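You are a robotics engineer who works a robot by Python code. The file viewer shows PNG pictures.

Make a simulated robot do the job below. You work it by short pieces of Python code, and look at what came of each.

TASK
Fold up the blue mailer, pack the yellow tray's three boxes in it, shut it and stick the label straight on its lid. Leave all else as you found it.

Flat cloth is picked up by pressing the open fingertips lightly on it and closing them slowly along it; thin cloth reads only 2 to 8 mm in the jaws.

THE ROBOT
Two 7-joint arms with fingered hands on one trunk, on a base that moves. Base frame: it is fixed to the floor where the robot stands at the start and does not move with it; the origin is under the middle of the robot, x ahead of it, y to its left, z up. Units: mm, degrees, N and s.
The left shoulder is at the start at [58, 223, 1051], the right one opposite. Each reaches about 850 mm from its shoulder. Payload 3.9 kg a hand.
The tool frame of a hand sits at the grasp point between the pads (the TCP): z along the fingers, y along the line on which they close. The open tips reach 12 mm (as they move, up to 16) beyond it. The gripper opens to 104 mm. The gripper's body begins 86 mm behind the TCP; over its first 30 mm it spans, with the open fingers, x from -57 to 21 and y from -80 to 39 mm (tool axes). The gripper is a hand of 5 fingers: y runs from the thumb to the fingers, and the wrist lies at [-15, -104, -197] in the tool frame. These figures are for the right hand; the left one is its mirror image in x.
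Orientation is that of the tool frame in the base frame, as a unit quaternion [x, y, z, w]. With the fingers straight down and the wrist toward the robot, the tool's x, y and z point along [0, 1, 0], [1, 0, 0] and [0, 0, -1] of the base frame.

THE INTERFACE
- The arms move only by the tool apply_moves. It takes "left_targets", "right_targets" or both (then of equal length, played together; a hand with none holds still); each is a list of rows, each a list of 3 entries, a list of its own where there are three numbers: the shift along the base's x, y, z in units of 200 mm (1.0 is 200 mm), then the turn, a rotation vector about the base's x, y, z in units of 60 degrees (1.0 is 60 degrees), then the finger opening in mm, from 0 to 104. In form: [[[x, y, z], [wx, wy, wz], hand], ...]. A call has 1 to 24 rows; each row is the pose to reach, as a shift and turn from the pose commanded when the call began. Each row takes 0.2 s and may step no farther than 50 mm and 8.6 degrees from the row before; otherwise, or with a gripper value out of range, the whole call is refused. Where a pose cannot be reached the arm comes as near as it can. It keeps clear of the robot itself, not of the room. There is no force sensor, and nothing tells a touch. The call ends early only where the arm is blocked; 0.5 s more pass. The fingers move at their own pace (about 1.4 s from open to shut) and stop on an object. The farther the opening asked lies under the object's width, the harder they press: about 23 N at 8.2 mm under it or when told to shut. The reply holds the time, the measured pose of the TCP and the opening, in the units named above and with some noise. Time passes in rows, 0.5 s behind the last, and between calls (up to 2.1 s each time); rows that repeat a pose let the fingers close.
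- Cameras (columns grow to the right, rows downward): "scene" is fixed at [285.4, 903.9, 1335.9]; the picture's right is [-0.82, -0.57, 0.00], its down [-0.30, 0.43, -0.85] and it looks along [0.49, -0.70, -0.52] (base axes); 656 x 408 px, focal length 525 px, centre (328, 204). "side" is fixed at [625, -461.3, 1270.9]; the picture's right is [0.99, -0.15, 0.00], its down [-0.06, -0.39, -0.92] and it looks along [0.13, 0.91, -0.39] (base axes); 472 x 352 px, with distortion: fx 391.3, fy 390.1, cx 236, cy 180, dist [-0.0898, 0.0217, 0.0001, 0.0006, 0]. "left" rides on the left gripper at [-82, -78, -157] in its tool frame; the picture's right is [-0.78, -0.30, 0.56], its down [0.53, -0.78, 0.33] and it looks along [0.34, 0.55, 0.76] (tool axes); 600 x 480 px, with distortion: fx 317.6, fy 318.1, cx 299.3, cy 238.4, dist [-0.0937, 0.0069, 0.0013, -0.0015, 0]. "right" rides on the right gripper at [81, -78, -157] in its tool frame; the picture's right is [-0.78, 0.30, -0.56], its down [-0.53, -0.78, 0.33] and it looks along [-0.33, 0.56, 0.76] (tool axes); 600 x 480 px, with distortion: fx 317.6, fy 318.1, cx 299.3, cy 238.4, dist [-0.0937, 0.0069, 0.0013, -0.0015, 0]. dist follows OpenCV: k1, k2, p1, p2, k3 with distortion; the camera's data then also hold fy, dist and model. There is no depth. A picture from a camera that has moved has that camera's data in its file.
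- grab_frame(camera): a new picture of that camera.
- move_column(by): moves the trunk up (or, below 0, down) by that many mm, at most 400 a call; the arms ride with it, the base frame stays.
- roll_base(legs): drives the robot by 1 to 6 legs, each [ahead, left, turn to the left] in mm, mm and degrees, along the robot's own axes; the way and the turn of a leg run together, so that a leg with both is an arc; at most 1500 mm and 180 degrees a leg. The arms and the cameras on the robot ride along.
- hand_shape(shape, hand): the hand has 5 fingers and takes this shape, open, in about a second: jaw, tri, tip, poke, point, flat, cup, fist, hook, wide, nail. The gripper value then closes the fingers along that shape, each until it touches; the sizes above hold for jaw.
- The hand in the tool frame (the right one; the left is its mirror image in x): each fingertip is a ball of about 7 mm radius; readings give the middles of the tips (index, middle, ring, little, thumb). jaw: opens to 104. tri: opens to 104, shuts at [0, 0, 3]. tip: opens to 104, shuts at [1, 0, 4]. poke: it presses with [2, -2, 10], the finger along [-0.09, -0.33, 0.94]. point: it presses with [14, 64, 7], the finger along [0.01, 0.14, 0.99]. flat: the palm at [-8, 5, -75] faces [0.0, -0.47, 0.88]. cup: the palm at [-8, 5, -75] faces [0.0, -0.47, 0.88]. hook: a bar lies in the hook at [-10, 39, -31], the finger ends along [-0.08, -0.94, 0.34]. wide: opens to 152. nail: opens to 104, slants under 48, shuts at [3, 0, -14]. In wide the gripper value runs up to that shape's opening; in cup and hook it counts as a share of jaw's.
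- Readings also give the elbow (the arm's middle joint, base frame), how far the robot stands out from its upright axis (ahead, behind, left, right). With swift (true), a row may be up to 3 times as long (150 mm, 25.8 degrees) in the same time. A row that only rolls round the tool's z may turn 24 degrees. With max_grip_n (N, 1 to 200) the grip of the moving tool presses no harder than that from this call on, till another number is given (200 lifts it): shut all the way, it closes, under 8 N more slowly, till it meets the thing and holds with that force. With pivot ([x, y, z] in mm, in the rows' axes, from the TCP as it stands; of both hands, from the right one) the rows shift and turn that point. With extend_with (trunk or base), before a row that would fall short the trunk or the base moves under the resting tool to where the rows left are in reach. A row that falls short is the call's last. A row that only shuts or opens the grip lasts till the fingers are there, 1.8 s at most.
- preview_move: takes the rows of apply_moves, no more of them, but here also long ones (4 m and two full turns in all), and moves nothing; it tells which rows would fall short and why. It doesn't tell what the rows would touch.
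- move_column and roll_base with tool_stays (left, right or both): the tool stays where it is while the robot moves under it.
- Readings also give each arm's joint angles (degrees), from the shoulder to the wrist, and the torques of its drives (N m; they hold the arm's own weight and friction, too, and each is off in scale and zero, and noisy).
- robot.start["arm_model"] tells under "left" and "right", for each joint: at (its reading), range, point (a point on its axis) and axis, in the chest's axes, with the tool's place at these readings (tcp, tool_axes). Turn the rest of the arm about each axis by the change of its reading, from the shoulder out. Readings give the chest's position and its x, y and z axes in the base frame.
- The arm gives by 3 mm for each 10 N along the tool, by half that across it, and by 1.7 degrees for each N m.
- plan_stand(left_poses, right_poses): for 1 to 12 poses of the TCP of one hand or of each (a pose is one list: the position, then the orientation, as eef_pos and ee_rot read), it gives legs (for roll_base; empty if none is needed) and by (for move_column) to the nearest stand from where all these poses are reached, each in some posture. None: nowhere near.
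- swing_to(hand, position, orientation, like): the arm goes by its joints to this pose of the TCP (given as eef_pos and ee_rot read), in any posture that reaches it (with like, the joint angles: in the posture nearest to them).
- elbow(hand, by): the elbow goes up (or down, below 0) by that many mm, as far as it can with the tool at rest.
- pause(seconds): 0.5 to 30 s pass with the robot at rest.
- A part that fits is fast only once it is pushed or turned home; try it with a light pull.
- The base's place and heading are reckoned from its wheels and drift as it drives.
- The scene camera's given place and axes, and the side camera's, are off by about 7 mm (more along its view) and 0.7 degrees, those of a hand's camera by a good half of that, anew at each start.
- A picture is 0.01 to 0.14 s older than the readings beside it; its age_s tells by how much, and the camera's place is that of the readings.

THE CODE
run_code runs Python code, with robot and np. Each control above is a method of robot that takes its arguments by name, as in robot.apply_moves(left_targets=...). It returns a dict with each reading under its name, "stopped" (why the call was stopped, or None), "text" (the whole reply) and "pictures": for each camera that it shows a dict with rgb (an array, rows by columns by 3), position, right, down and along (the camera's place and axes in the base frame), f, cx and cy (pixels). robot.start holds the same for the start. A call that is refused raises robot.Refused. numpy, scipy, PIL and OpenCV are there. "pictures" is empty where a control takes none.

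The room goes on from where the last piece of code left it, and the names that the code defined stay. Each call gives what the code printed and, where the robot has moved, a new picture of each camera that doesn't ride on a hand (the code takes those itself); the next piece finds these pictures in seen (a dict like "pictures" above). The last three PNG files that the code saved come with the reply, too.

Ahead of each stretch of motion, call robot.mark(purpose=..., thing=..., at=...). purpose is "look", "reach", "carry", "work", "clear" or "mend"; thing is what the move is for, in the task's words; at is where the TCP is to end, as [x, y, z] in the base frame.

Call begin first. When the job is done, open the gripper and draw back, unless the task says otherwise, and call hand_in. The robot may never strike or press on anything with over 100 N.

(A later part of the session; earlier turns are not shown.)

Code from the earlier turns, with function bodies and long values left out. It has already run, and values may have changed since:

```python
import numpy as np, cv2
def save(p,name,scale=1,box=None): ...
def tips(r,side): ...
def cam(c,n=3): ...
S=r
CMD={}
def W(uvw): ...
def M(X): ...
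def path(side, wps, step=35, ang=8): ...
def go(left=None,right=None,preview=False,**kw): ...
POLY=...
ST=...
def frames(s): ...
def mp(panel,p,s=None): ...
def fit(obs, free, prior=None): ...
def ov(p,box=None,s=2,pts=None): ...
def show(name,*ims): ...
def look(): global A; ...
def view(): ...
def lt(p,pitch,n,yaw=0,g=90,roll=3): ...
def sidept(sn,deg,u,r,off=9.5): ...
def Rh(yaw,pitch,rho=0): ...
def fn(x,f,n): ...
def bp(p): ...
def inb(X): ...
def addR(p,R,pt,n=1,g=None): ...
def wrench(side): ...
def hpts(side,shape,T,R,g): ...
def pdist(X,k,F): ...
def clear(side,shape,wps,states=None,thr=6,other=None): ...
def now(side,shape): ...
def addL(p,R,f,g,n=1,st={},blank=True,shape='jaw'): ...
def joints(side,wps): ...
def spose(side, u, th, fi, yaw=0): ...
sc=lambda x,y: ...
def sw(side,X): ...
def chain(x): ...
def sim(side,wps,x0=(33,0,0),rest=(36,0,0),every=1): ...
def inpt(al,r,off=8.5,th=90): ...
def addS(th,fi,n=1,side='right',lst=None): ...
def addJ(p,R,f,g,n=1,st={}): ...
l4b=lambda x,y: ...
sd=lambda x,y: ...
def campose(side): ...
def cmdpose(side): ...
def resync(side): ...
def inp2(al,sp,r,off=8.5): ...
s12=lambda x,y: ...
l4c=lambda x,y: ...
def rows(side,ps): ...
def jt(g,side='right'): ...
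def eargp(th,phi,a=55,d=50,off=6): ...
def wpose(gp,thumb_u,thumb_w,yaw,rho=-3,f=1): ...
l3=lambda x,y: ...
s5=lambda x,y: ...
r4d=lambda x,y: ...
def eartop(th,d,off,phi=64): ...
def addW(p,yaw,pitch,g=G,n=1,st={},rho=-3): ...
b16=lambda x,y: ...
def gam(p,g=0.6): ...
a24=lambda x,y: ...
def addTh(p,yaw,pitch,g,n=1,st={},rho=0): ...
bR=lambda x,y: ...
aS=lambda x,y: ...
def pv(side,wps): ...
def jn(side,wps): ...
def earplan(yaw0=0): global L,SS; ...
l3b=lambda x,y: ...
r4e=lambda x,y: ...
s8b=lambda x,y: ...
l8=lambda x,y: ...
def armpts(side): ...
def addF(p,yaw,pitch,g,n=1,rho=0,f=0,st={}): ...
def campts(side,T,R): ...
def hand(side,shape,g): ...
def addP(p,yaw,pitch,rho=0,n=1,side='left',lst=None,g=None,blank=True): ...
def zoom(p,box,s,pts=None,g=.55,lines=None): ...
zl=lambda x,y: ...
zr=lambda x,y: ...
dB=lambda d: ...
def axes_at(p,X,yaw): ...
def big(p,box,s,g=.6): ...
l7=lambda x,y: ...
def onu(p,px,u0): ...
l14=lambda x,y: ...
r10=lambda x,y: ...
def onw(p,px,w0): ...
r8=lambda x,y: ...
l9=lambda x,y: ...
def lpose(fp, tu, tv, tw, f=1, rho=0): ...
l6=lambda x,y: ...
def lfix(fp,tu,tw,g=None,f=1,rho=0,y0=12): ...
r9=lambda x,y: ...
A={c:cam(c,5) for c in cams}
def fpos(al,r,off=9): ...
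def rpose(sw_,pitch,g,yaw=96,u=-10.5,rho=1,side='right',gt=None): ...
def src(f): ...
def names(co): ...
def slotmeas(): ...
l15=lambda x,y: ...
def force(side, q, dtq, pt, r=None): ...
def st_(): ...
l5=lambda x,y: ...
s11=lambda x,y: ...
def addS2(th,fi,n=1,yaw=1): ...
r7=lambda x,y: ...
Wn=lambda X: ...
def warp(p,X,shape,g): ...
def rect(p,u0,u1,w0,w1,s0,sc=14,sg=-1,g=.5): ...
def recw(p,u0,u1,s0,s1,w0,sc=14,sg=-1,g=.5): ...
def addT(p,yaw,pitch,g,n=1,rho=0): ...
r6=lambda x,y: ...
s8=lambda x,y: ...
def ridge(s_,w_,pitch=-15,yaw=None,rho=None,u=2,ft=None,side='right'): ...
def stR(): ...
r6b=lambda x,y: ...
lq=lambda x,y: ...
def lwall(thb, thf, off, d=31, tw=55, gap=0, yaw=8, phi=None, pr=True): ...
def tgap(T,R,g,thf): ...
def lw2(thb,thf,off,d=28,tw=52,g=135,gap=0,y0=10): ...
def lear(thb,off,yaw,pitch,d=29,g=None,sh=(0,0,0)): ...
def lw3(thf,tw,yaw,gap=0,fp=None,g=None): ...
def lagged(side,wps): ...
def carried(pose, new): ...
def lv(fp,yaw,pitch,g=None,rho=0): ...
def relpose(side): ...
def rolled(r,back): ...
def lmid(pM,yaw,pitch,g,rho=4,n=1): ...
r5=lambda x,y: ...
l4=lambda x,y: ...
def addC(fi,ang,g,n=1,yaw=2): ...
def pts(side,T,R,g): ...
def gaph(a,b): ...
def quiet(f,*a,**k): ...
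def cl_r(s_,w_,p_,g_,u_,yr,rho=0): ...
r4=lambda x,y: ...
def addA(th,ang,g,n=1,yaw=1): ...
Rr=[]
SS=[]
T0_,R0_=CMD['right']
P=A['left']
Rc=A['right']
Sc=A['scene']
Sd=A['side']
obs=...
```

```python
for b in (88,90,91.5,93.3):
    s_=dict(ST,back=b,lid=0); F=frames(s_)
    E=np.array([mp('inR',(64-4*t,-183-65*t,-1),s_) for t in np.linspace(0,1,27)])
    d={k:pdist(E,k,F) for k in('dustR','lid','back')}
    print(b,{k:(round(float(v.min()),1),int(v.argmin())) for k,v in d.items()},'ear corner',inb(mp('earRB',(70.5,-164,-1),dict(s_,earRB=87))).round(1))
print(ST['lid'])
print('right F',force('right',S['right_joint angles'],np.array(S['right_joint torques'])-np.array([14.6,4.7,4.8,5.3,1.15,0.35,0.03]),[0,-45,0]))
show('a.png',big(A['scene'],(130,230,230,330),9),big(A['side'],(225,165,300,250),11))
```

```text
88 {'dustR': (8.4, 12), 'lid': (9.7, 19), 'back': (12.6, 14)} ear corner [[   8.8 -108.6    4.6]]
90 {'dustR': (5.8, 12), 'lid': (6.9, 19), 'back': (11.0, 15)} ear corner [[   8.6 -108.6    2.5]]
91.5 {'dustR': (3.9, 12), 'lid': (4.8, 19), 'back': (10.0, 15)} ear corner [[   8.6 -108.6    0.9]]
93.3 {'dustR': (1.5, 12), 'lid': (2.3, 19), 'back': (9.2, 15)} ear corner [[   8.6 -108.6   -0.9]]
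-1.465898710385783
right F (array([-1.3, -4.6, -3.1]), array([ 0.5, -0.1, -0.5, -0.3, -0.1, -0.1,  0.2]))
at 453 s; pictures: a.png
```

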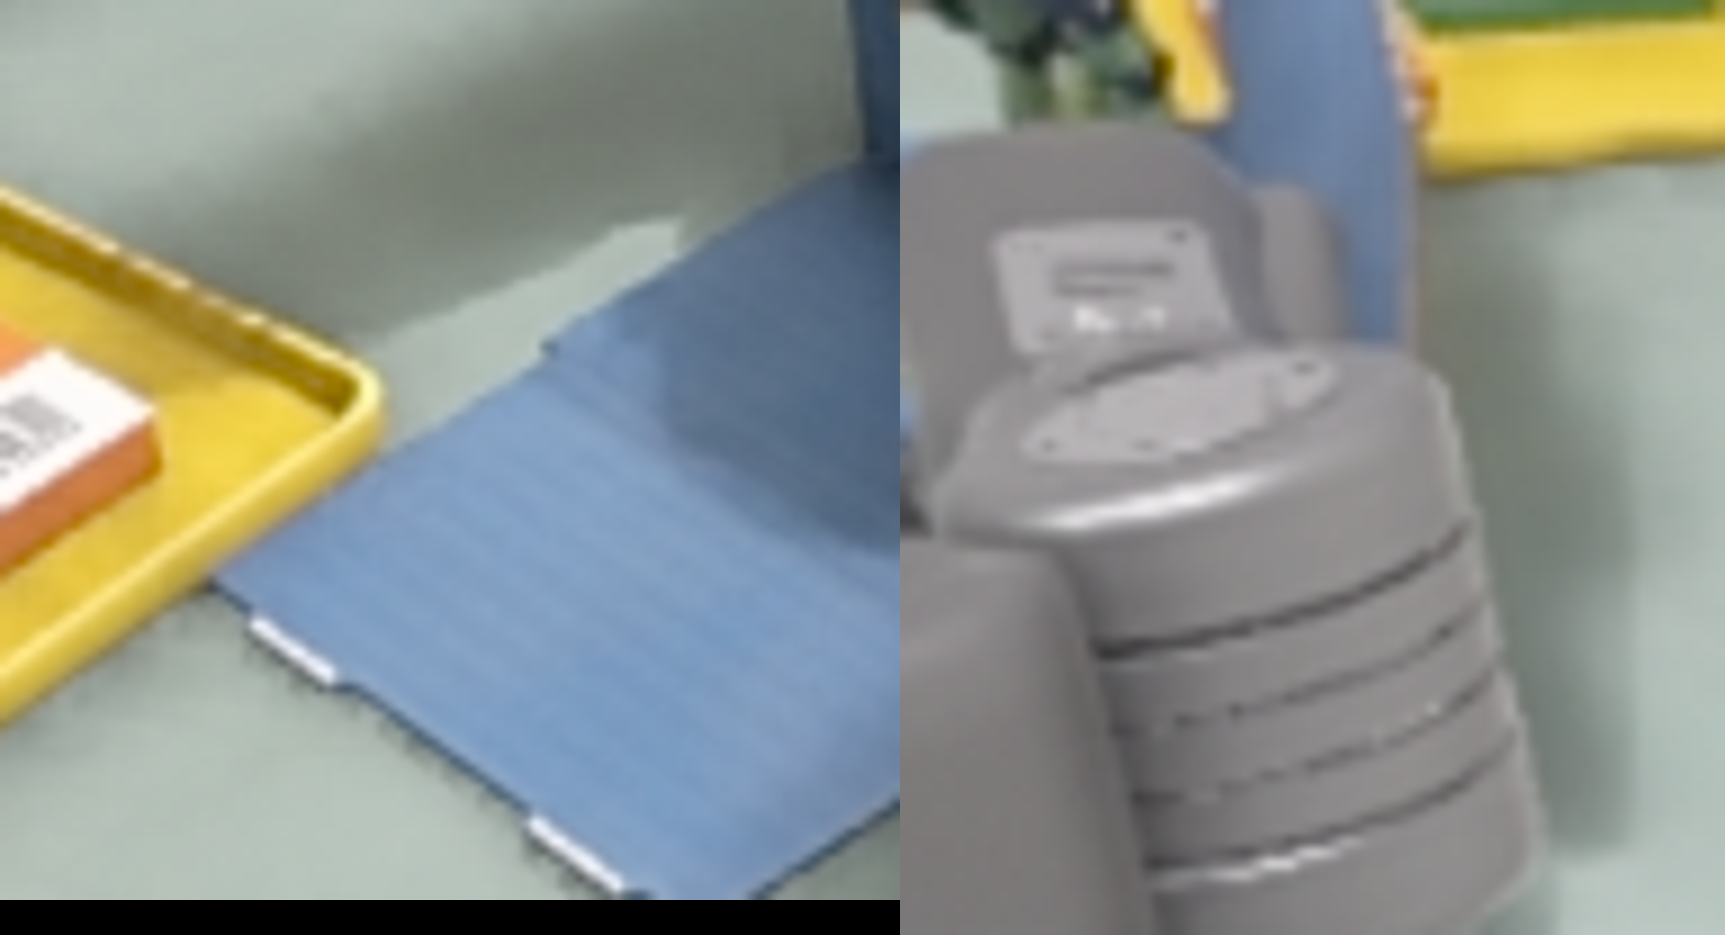

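```python
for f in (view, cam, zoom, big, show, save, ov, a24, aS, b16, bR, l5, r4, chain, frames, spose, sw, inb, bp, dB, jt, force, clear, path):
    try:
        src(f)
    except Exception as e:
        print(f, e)
look()
```

```text
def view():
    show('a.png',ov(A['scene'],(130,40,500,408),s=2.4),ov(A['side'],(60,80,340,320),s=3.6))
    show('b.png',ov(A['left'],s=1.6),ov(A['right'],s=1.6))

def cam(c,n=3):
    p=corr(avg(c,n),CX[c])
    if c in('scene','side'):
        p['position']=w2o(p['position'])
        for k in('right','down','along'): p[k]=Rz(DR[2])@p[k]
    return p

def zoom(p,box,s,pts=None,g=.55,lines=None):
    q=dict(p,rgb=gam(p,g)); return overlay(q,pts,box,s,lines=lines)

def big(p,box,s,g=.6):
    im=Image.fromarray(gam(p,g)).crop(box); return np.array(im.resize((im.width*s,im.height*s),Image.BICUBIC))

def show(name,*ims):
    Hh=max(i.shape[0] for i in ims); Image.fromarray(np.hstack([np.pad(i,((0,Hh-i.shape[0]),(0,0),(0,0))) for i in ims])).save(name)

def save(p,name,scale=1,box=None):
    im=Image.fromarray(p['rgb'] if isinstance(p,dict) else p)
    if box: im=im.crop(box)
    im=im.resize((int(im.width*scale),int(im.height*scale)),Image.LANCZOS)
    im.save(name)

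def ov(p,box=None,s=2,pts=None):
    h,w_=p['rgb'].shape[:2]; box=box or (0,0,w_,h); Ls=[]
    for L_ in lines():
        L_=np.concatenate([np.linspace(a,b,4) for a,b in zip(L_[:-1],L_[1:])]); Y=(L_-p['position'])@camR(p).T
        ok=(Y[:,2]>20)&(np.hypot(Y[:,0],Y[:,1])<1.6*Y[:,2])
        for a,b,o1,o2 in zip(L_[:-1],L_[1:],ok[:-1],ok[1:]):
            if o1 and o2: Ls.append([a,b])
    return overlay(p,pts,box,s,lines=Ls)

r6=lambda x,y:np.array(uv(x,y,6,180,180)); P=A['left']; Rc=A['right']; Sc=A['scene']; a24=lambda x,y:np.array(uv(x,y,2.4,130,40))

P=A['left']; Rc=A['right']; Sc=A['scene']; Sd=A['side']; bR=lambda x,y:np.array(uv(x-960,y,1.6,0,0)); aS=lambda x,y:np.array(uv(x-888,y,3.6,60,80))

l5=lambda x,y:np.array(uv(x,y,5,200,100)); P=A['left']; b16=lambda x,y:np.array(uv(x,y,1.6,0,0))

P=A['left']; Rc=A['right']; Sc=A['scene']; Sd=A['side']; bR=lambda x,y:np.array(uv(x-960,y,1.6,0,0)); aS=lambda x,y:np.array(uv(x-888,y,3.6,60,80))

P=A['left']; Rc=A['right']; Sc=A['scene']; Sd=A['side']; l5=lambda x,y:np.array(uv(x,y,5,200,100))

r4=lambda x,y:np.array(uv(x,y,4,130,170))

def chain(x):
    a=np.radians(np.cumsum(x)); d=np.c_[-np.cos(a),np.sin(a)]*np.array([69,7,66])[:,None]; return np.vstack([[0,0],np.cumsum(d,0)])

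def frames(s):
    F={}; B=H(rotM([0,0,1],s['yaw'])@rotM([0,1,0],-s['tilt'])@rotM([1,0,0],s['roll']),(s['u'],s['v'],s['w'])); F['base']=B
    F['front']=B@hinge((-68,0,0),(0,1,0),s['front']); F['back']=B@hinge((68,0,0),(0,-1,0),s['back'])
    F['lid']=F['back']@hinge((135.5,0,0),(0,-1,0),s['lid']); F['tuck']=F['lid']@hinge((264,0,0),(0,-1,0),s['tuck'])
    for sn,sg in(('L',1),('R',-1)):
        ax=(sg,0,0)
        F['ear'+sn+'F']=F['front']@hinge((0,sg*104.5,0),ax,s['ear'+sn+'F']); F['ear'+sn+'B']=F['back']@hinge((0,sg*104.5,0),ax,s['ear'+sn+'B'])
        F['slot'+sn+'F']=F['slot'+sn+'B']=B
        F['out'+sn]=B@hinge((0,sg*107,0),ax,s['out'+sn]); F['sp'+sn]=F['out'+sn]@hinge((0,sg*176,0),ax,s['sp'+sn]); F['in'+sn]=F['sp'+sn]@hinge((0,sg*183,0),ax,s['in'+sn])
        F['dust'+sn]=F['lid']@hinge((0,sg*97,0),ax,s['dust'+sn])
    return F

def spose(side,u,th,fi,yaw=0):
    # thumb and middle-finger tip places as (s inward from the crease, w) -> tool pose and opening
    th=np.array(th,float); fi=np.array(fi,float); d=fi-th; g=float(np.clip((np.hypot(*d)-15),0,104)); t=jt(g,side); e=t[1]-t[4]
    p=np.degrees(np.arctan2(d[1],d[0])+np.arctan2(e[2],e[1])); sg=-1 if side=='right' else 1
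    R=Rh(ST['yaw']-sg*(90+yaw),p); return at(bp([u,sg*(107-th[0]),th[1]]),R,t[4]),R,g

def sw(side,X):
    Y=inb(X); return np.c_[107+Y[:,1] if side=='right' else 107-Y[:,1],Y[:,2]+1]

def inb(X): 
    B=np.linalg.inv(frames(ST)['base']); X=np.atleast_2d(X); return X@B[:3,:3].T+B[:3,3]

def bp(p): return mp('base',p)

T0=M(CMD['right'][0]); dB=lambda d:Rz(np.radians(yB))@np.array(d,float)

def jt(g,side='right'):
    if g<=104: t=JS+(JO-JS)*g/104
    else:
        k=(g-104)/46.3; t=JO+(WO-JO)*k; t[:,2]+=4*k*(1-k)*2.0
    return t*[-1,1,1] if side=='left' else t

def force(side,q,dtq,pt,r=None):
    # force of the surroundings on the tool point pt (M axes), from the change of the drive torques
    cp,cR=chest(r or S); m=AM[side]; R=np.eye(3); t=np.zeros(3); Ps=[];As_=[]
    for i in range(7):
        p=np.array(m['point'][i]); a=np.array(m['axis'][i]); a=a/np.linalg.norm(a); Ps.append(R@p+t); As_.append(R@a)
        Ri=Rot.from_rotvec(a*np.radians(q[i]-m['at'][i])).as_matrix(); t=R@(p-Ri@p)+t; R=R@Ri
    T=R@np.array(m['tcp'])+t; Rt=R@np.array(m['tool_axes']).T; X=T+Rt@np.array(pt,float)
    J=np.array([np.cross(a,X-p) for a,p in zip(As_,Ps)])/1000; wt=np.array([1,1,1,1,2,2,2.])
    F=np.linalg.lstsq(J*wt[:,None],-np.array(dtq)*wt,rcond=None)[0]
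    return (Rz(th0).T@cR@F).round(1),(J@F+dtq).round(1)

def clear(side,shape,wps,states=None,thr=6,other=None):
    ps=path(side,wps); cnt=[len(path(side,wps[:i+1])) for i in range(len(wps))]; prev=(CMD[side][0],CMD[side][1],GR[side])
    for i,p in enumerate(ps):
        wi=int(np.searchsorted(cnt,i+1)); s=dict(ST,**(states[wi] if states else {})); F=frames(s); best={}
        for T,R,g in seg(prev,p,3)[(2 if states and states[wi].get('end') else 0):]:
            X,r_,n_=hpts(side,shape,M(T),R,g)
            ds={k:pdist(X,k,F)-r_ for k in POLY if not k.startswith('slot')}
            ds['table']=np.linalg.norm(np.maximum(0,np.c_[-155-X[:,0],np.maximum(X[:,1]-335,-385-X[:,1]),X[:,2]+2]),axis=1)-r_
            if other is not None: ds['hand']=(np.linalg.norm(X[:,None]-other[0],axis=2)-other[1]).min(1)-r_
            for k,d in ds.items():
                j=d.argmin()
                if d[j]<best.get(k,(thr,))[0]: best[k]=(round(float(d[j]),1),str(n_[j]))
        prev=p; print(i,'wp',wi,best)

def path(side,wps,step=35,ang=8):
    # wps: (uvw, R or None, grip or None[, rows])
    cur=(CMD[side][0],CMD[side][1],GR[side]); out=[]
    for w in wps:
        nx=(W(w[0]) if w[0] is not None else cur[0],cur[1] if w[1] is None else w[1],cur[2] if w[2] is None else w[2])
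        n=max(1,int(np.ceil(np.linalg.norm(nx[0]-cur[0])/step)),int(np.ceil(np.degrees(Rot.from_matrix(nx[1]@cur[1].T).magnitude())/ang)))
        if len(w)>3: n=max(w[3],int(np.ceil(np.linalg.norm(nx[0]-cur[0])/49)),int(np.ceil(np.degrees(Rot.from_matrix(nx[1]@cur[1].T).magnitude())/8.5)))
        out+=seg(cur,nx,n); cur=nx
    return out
at 453 s; pictures: a.png, b.png
```

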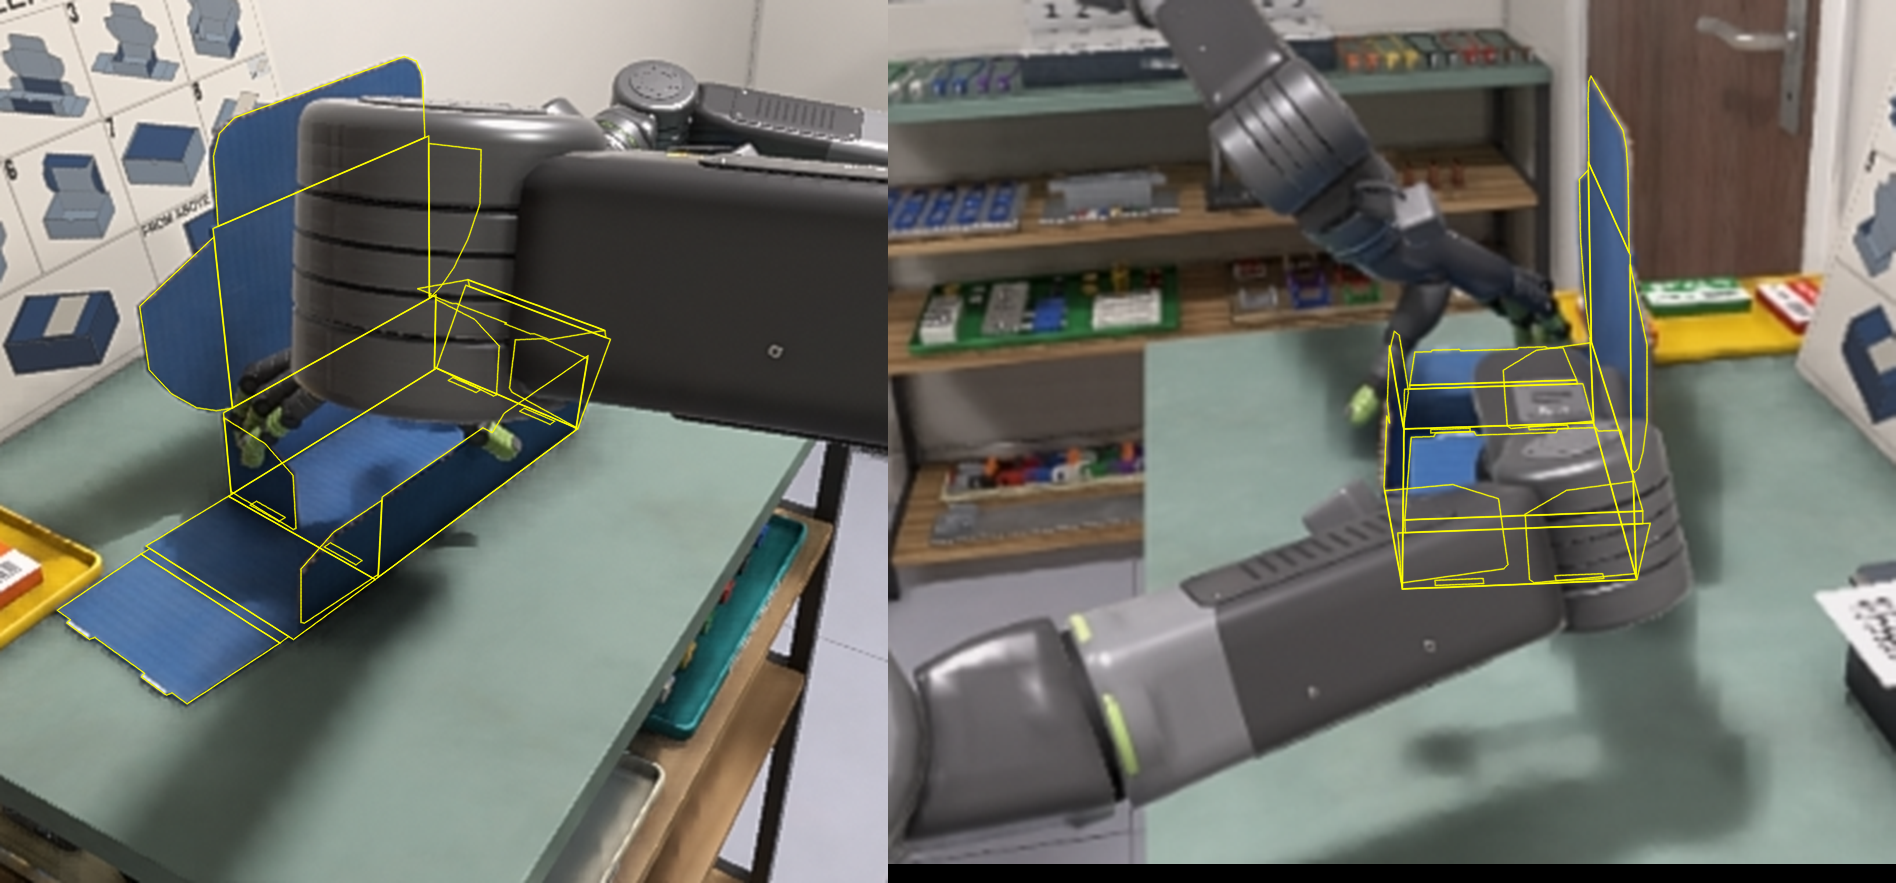

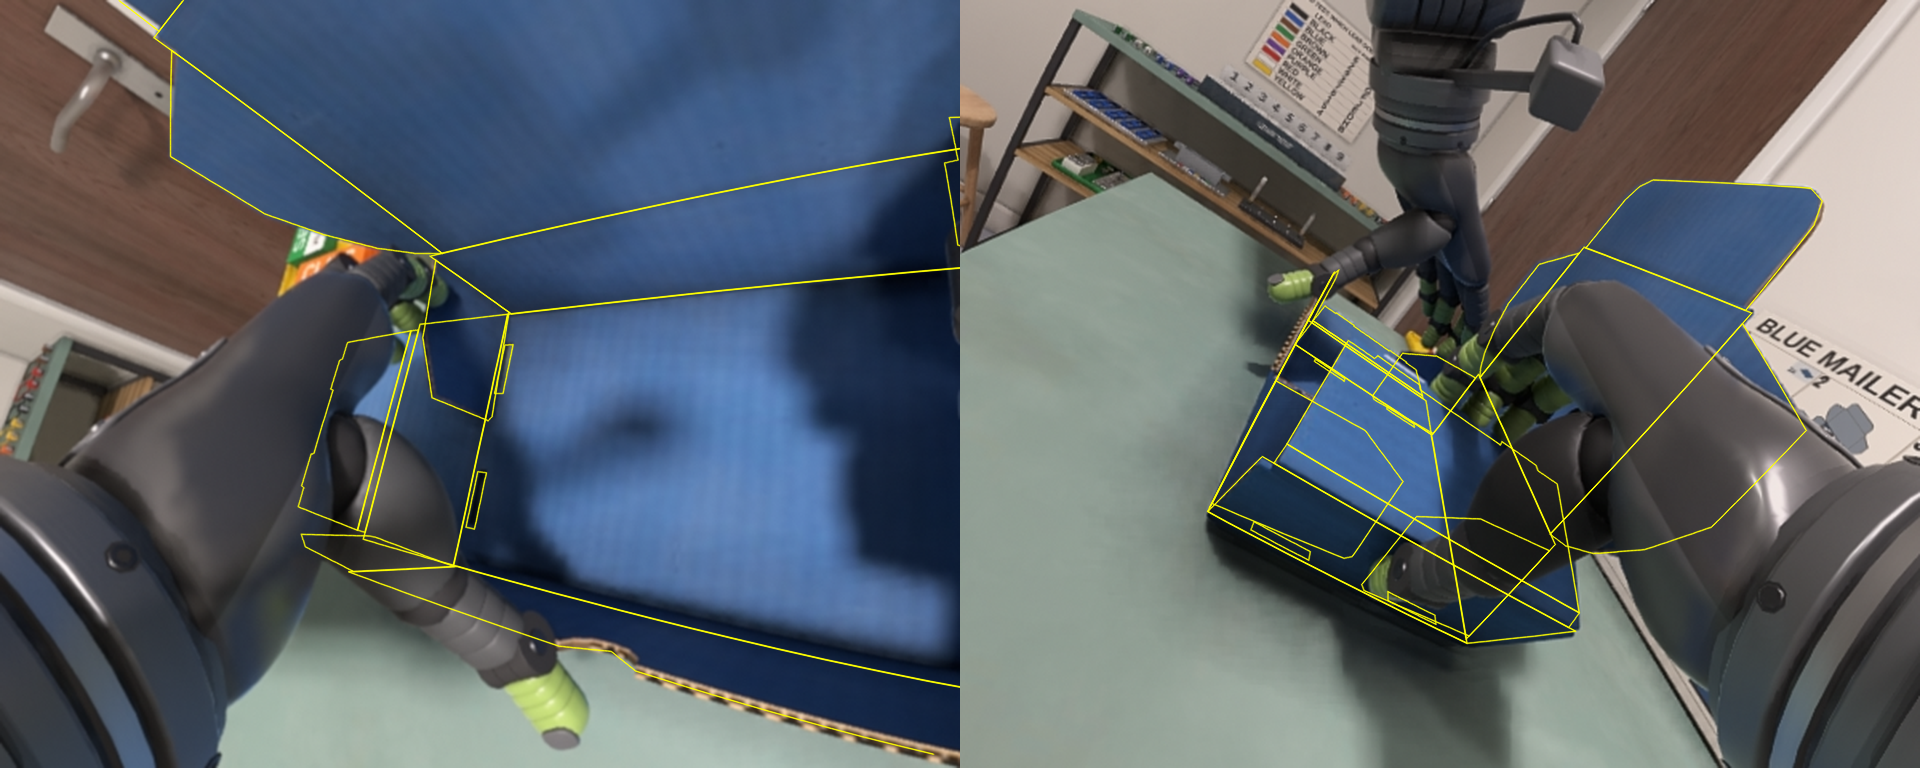

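```python
import linecache
for k,v in POLY.items(): print(k,np.round(v,1).tolist())
ks=sorted([k for k in linecache.cache if k.startswith('code')],key=lambda s:int(s[4:]))
print(ks[-3:])
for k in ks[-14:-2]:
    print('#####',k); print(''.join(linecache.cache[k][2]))
print(relpose('left'),relpose('right'))
```

```text
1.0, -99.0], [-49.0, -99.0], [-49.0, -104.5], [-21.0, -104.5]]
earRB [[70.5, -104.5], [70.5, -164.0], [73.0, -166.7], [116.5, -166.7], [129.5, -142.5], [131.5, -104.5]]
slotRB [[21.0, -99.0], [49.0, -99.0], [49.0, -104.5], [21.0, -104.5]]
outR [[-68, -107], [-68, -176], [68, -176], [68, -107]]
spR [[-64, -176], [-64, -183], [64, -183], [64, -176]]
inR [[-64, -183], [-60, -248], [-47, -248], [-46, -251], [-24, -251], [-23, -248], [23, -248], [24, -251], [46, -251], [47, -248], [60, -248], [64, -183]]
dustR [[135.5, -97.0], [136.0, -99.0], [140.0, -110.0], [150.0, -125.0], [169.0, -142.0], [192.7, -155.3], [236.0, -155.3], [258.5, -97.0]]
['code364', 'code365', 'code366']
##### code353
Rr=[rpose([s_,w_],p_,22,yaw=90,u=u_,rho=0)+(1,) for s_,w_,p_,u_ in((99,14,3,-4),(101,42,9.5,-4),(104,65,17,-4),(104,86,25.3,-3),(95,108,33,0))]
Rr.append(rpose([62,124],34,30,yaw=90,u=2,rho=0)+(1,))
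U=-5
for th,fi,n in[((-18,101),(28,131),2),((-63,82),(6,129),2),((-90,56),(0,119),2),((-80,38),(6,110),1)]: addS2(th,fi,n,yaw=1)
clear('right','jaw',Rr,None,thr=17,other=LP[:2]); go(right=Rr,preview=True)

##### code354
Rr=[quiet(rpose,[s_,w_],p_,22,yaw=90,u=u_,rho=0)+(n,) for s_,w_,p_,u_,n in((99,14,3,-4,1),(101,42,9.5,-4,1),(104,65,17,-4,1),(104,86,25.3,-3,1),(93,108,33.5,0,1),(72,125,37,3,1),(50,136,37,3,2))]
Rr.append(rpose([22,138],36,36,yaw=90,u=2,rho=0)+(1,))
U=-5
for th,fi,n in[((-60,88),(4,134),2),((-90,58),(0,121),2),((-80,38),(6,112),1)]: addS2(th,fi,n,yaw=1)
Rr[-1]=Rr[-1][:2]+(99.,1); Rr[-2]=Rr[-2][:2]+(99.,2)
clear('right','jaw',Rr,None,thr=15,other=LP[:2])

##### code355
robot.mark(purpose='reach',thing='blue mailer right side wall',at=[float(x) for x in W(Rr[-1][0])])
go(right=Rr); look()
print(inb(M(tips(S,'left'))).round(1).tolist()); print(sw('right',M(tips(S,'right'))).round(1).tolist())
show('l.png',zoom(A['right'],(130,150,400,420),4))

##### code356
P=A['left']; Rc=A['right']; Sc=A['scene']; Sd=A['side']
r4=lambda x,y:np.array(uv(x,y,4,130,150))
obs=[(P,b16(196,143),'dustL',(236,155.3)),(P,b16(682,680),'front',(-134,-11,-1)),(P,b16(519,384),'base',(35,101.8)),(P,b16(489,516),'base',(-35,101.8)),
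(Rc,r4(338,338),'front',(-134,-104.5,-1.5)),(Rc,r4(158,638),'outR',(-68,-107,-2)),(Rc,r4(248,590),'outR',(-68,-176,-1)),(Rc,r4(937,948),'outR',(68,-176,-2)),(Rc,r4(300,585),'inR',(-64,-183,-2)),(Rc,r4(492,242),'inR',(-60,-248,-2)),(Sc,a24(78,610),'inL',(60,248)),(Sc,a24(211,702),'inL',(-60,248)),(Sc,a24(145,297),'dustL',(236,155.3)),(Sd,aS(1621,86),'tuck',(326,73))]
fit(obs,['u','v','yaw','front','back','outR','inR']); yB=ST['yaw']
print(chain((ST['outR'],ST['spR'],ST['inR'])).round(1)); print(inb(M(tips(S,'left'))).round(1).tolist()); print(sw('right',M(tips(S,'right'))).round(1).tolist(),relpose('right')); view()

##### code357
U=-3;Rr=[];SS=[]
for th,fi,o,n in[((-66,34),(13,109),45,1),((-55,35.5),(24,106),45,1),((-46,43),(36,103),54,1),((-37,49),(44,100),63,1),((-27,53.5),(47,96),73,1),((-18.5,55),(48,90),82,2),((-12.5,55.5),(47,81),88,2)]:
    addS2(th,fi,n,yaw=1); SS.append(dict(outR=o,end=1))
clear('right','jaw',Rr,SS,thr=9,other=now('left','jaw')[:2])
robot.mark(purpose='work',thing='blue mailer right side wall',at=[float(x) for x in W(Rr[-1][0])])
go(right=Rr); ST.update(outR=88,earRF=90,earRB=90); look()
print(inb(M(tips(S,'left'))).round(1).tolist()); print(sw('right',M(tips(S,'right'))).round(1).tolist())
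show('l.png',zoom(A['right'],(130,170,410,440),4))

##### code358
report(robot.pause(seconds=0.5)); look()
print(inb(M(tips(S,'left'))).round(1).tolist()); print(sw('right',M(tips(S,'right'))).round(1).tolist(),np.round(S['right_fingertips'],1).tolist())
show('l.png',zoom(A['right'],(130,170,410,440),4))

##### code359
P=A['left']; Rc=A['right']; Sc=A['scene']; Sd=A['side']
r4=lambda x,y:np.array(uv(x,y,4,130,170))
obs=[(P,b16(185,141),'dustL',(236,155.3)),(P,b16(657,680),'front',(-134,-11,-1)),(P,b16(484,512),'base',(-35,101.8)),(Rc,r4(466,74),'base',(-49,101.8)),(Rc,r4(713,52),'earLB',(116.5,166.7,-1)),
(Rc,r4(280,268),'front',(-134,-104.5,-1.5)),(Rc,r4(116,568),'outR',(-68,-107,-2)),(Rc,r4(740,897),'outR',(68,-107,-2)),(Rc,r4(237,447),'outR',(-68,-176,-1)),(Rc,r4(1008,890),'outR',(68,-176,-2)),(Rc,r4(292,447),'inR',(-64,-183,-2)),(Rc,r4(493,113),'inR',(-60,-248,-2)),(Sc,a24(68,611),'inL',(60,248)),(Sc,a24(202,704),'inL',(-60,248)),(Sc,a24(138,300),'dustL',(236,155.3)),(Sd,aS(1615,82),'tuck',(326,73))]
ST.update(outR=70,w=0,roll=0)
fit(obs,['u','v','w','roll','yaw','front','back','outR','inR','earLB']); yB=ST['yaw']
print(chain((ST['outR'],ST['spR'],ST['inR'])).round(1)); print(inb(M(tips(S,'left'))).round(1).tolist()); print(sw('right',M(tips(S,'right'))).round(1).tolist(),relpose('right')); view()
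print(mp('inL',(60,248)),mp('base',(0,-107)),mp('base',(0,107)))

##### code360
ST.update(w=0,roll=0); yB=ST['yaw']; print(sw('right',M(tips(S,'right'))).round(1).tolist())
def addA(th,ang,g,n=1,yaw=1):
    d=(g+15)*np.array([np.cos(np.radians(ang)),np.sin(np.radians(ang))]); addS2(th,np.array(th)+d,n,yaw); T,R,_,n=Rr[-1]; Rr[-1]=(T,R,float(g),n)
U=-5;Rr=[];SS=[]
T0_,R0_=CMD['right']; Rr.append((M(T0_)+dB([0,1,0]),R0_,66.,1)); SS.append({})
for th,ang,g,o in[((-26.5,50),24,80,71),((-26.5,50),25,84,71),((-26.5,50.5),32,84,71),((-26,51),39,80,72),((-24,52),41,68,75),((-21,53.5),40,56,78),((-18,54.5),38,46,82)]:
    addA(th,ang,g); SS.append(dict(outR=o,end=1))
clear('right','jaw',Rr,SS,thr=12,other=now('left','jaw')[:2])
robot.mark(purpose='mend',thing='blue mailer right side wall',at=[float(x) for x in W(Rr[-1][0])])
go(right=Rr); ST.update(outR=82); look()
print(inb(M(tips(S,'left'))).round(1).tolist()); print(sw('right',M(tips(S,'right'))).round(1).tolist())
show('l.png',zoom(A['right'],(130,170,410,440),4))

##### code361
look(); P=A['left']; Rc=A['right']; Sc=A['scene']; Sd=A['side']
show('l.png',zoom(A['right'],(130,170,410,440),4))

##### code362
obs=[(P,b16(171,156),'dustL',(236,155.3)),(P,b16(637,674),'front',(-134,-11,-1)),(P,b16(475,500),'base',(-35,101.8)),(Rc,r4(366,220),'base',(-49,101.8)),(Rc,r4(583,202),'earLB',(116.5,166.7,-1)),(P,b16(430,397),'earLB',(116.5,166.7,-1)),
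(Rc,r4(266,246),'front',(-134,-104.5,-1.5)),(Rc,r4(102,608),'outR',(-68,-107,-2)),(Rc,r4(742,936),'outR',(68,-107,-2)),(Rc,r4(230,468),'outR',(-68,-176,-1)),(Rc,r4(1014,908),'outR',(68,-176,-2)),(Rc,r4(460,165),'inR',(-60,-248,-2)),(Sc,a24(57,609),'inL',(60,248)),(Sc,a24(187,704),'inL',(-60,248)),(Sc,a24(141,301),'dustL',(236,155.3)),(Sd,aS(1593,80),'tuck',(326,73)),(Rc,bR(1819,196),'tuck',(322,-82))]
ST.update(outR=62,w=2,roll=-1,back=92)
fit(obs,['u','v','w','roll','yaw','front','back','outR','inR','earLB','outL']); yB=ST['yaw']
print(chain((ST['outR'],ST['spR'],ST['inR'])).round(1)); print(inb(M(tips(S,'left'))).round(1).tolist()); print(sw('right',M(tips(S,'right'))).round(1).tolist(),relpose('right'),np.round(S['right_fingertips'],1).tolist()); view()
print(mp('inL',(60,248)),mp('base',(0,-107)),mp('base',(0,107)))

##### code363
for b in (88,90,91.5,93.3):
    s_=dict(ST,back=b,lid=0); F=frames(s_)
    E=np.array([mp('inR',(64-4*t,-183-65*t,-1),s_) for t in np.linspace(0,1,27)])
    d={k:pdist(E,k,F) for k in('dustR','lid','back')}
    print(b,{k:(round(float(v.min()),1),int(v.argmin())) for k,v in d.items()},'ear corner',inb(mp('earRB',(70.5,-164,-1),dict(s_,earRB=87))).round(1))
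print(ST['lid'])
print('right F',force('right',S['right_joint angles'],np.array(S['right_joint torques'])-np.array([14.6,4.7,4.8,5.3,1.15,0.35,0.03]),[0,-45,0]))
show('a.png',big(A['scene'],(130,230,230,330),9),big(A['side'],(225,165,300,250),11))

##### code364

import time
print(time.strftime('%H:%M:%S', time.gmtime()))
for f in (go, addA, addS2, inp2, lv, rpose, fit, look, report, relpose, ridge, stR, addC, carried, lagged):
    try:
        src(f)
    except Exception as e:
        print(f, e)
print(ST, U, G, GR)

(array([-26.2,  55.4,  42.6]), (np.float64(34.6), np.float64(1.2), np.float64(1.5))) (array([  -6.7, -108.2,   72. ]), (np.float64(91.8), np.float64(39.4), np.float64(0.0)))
at 453 s; pictures: none, as the robot has not moved
```

```python
for k,v in POLY.items():
    if not k.endswith('L'): print(k,np.round(v,1).tolist())
show('l.png',big(A['right'],(130,130,450,440),4,g=.5))
show('a.png',big(A['left'],(440,0,600,480),3,g=.5),big(A['side'],(150,90,300,270),6))
```

```text
base [[-68, -107], [68, -107], [68, 107], [-68, 107]]
front [[-68.0, -104.5], [-134.0, -104.5], [-134.0, -11.0], [-124.0, 0.0], [-134.0, 11.0], [-134.0, 104.5], [-68.0, 104.5]]
back [[68.0, -104.5], [135.5, -104.5], [135.5, 104.5], [68.0, 104.5]]
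lid [[135.5, -97.0], [264.0, -97.0], [264.0, 97.0], [135.5, 97.0]]
tuck [[264, -93], [308, -91], [320, -85], [326, -73], [326, 73], [320, 85], [308, 91], [264, 93]]
earLF [[-70.5, 104.5], [-70.5, 164.0], [-73.0, 166.7], [-116.5, 166.7], [-129.5, 142.5], [-131.5, 104.5]]
slotLF [[-21.0, 99.0], [-49.0, 99.0], [-49.0, 104.5], [-21.0, 104.5]]
earLB [[70.5, 104.5], [70.5, 164.0], [73.0, 166.7], [116.5, 166.7], [129.5, 142.5], [131.5, 104.5]]
slotLB [[21.0, 99.0], [49.0, 99.0], [49.0, 104.5], [21.0, 104.5]]
earRF [[-70.5, -104.5], [-70.5, -164.0], [-73.0, -166.7], [-116.5, -166.7], [-129.5, -142.5], [-131.5, -104.5]]
slotRF [[-21.0, -99.0], [-49.0, -99.0], [-49.0, -104.5], [-21.0, -104.5]]
earRB [[70.5, -104.5], [70.5, -164.0], [73.0, -166.7], [116.5, -166.7], [129.5, -142.5], [131.5, -104.5]]
slotRB [[21.0, -99.0], [49.0, -99.0], [49.0, -104.5], [21.0, -104.5]]
outR [[-68, -107], [-68, -176], [68, -176], [68, -107]]
spR [[-64, -176], [-64, -183], [64, -183], [64, -176]]
inR [[-64, -183], [-60, -248], [-47, -248], [-46, -251], [-24, -251], [-23, -248], [23, -248], [24, -251], [46, -251], [47, -248], [60, -248], [64, -183]]
dustR [[135.5, -97.0], [136.0, -99.0], [140.0, -110.0], [150.0, -125.0], [169.0, -142.0], [192.7, -155.3], [236.0, -155.3], [258.5, -97.0]]
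at 453 s; pictures: l.png, a.png
```

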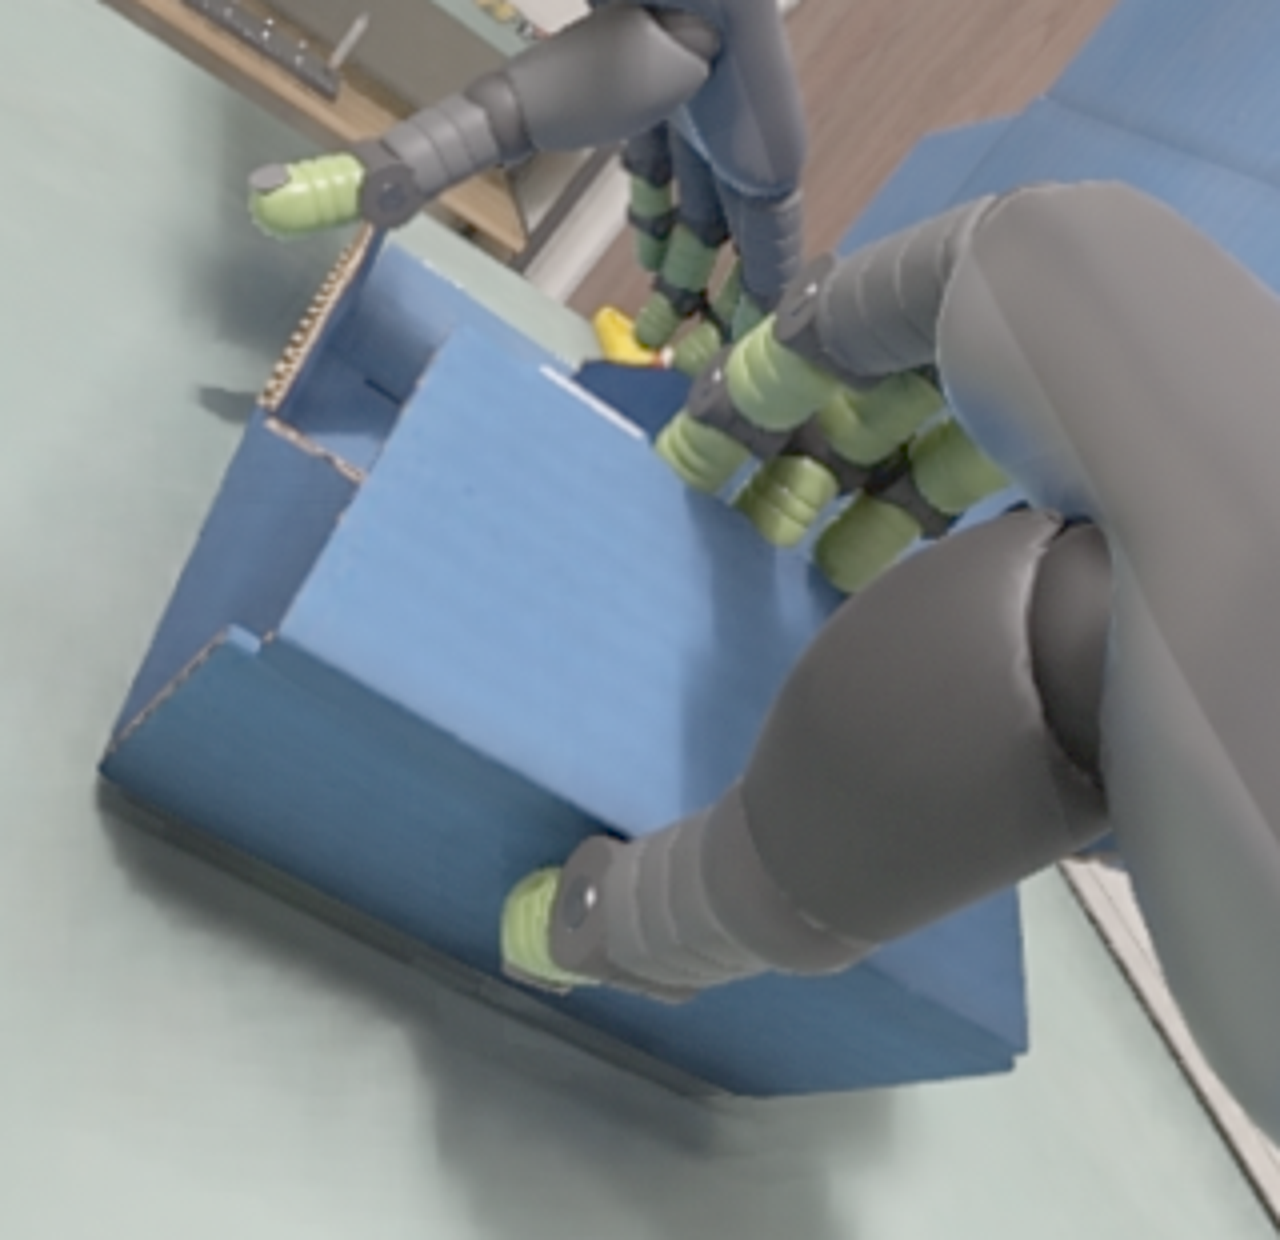

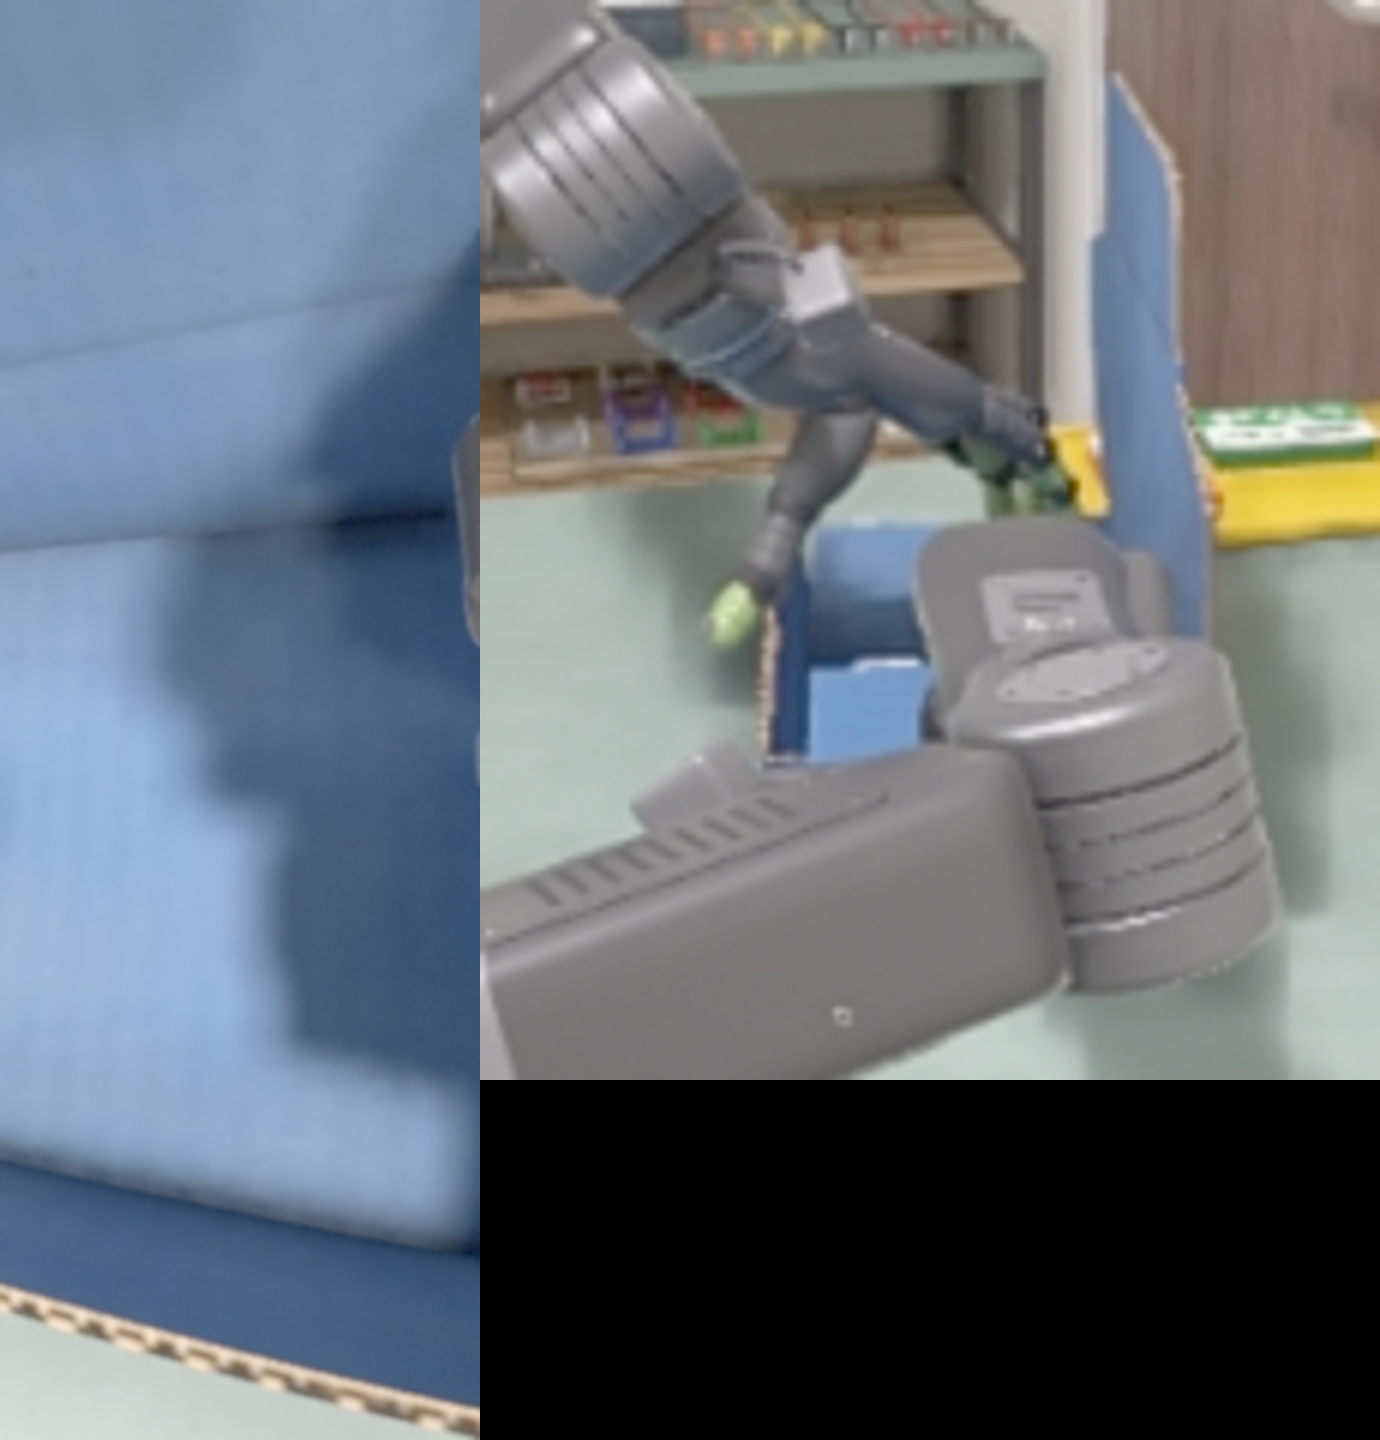

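```python
print(np.round(S['right_fingertips'],1).tolist()); print(jt(46).round(1).tolist()); print(S['right_grip_width'])
X=M(tips(S,'right')); print(inb(X).round(1).tolist(), sw('right',X).round(1).tolist())
print(chain((ST['outR'],ST['spR'],ST['inR'])).round(1))
F=frames(ST); print({k:pdist(X,k,F).round(1).tolist() for k in('inR','outR','spR','dustR','lid')})
print(S['text'])
Rc=A['right']
show('l.png',zoom(Rc,(250,170,450,370),6,pts=[W(x) for x in X]))
```

```text
[[5.8, 32.1, 4.2], [-11.6, 32.2, 3.6], [-26.3, 33.6, 0.2], [-42.4, 33.6, -12.0], [-0.3, -45.0, 5.0]]
[[6.0, 30.0, 3.6], [-11.0, 30.0, 4.0], [-27.4, 31.0, 0.0], [-42.4, 30.8, -15.1], [0.0, -31.0, 2.6]]
69.0
[[-12.2, -83.6, 86.6], [5.2, -83.4, 87.1], [19.9, -83.9, 90.6], [36.3, -91.1, 100.1], [-4.1, -142.6, 37.2]] [[23.4, 87.6], [23.6, 88.1], [23.1, 91.6], [15.9, 101.1], [-35.6, 38.2]]
[[  0.    0. ]
 [-37.   58.3]
 [-35.1  65. ]
 [ 28.1  84.1]]
{'inR': [1.7, 2.2, 5.7, 16.8, 27.8], 'outR': [66.1, 66.6, 68.1, 67.4, 8.1], 'spR': [62.1, 62.6, 63.3, 61.6, 20.5], 'dustR': [76.8, 59.8, 45.3, 27.4, 82.4], 'lid': [75.7, 58.3, 43.4, 26.8, 87.2]}
time_s: 453.2
left_eef_pos: [720.4, 384.0, 873.6]
left_ee_rot: [0.499, 0.867, 0.019, 0.003]
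left_grip_width: 147.6
left_shape: wide
left_fingertips: [[-5.2, 83.1, -14.3], [10.8, 81.2, -10.5], [27.3, 73.9, -9.2], [42.6, 70.5, -29.3], [1.7, -82.2, -13.1]]
left_joint angles: [91.6, 15.3, -107.5, 90.2, 50.7, -83.3, 108.6]
left_joint torques: [14.24, -0.74, 5.14, -0.15, 0.64, 0.91, -0.24]
left_elbow: [503.8, 602.7, 1162.2]
right_eef_pos: [726.3, 216.8, 896.2]
right_ee_rot: [0.022, 0.943, 0.331, 0.008]
right_grip_width: 69.0
right_shape: jaw
right_fingertips: [[5.8, 32.1, 4.2], [-11.6, 32.2, 3.6], [-26.3, 33.6, 0.2], [-42.4, 33.6, -12.0], [-0.3, -45.0, 5.0]]
right_joint angles: [45.0, 31.4, -34.4, 69.3, 116.8, -69.3, -78.2]
right_joint torques: [17.09, 1.94, 4.9, 6.65, 1.99, 0.67, 0.2]
right_elbow: [442.9, -76.7, 971.1]
right joints allow a turn about the tool's z of: [50.0, -100.0]
trunk travel left (down, up): [-286.0, 106.0]
robot x, y, heading: [184.6, 283.7, 4.7]
stands out: [631.0, 375.0, 359.0, 462.0]
chest position: [165.9, 282.5, 1171.3]
chest axes: [[0.9956, 0.0837, -0.0424], [-0.0837, 0.9965, 0.0013], [0.0424, 0.0023, 0.9991]]
at 453 s; pictures: l.png
```

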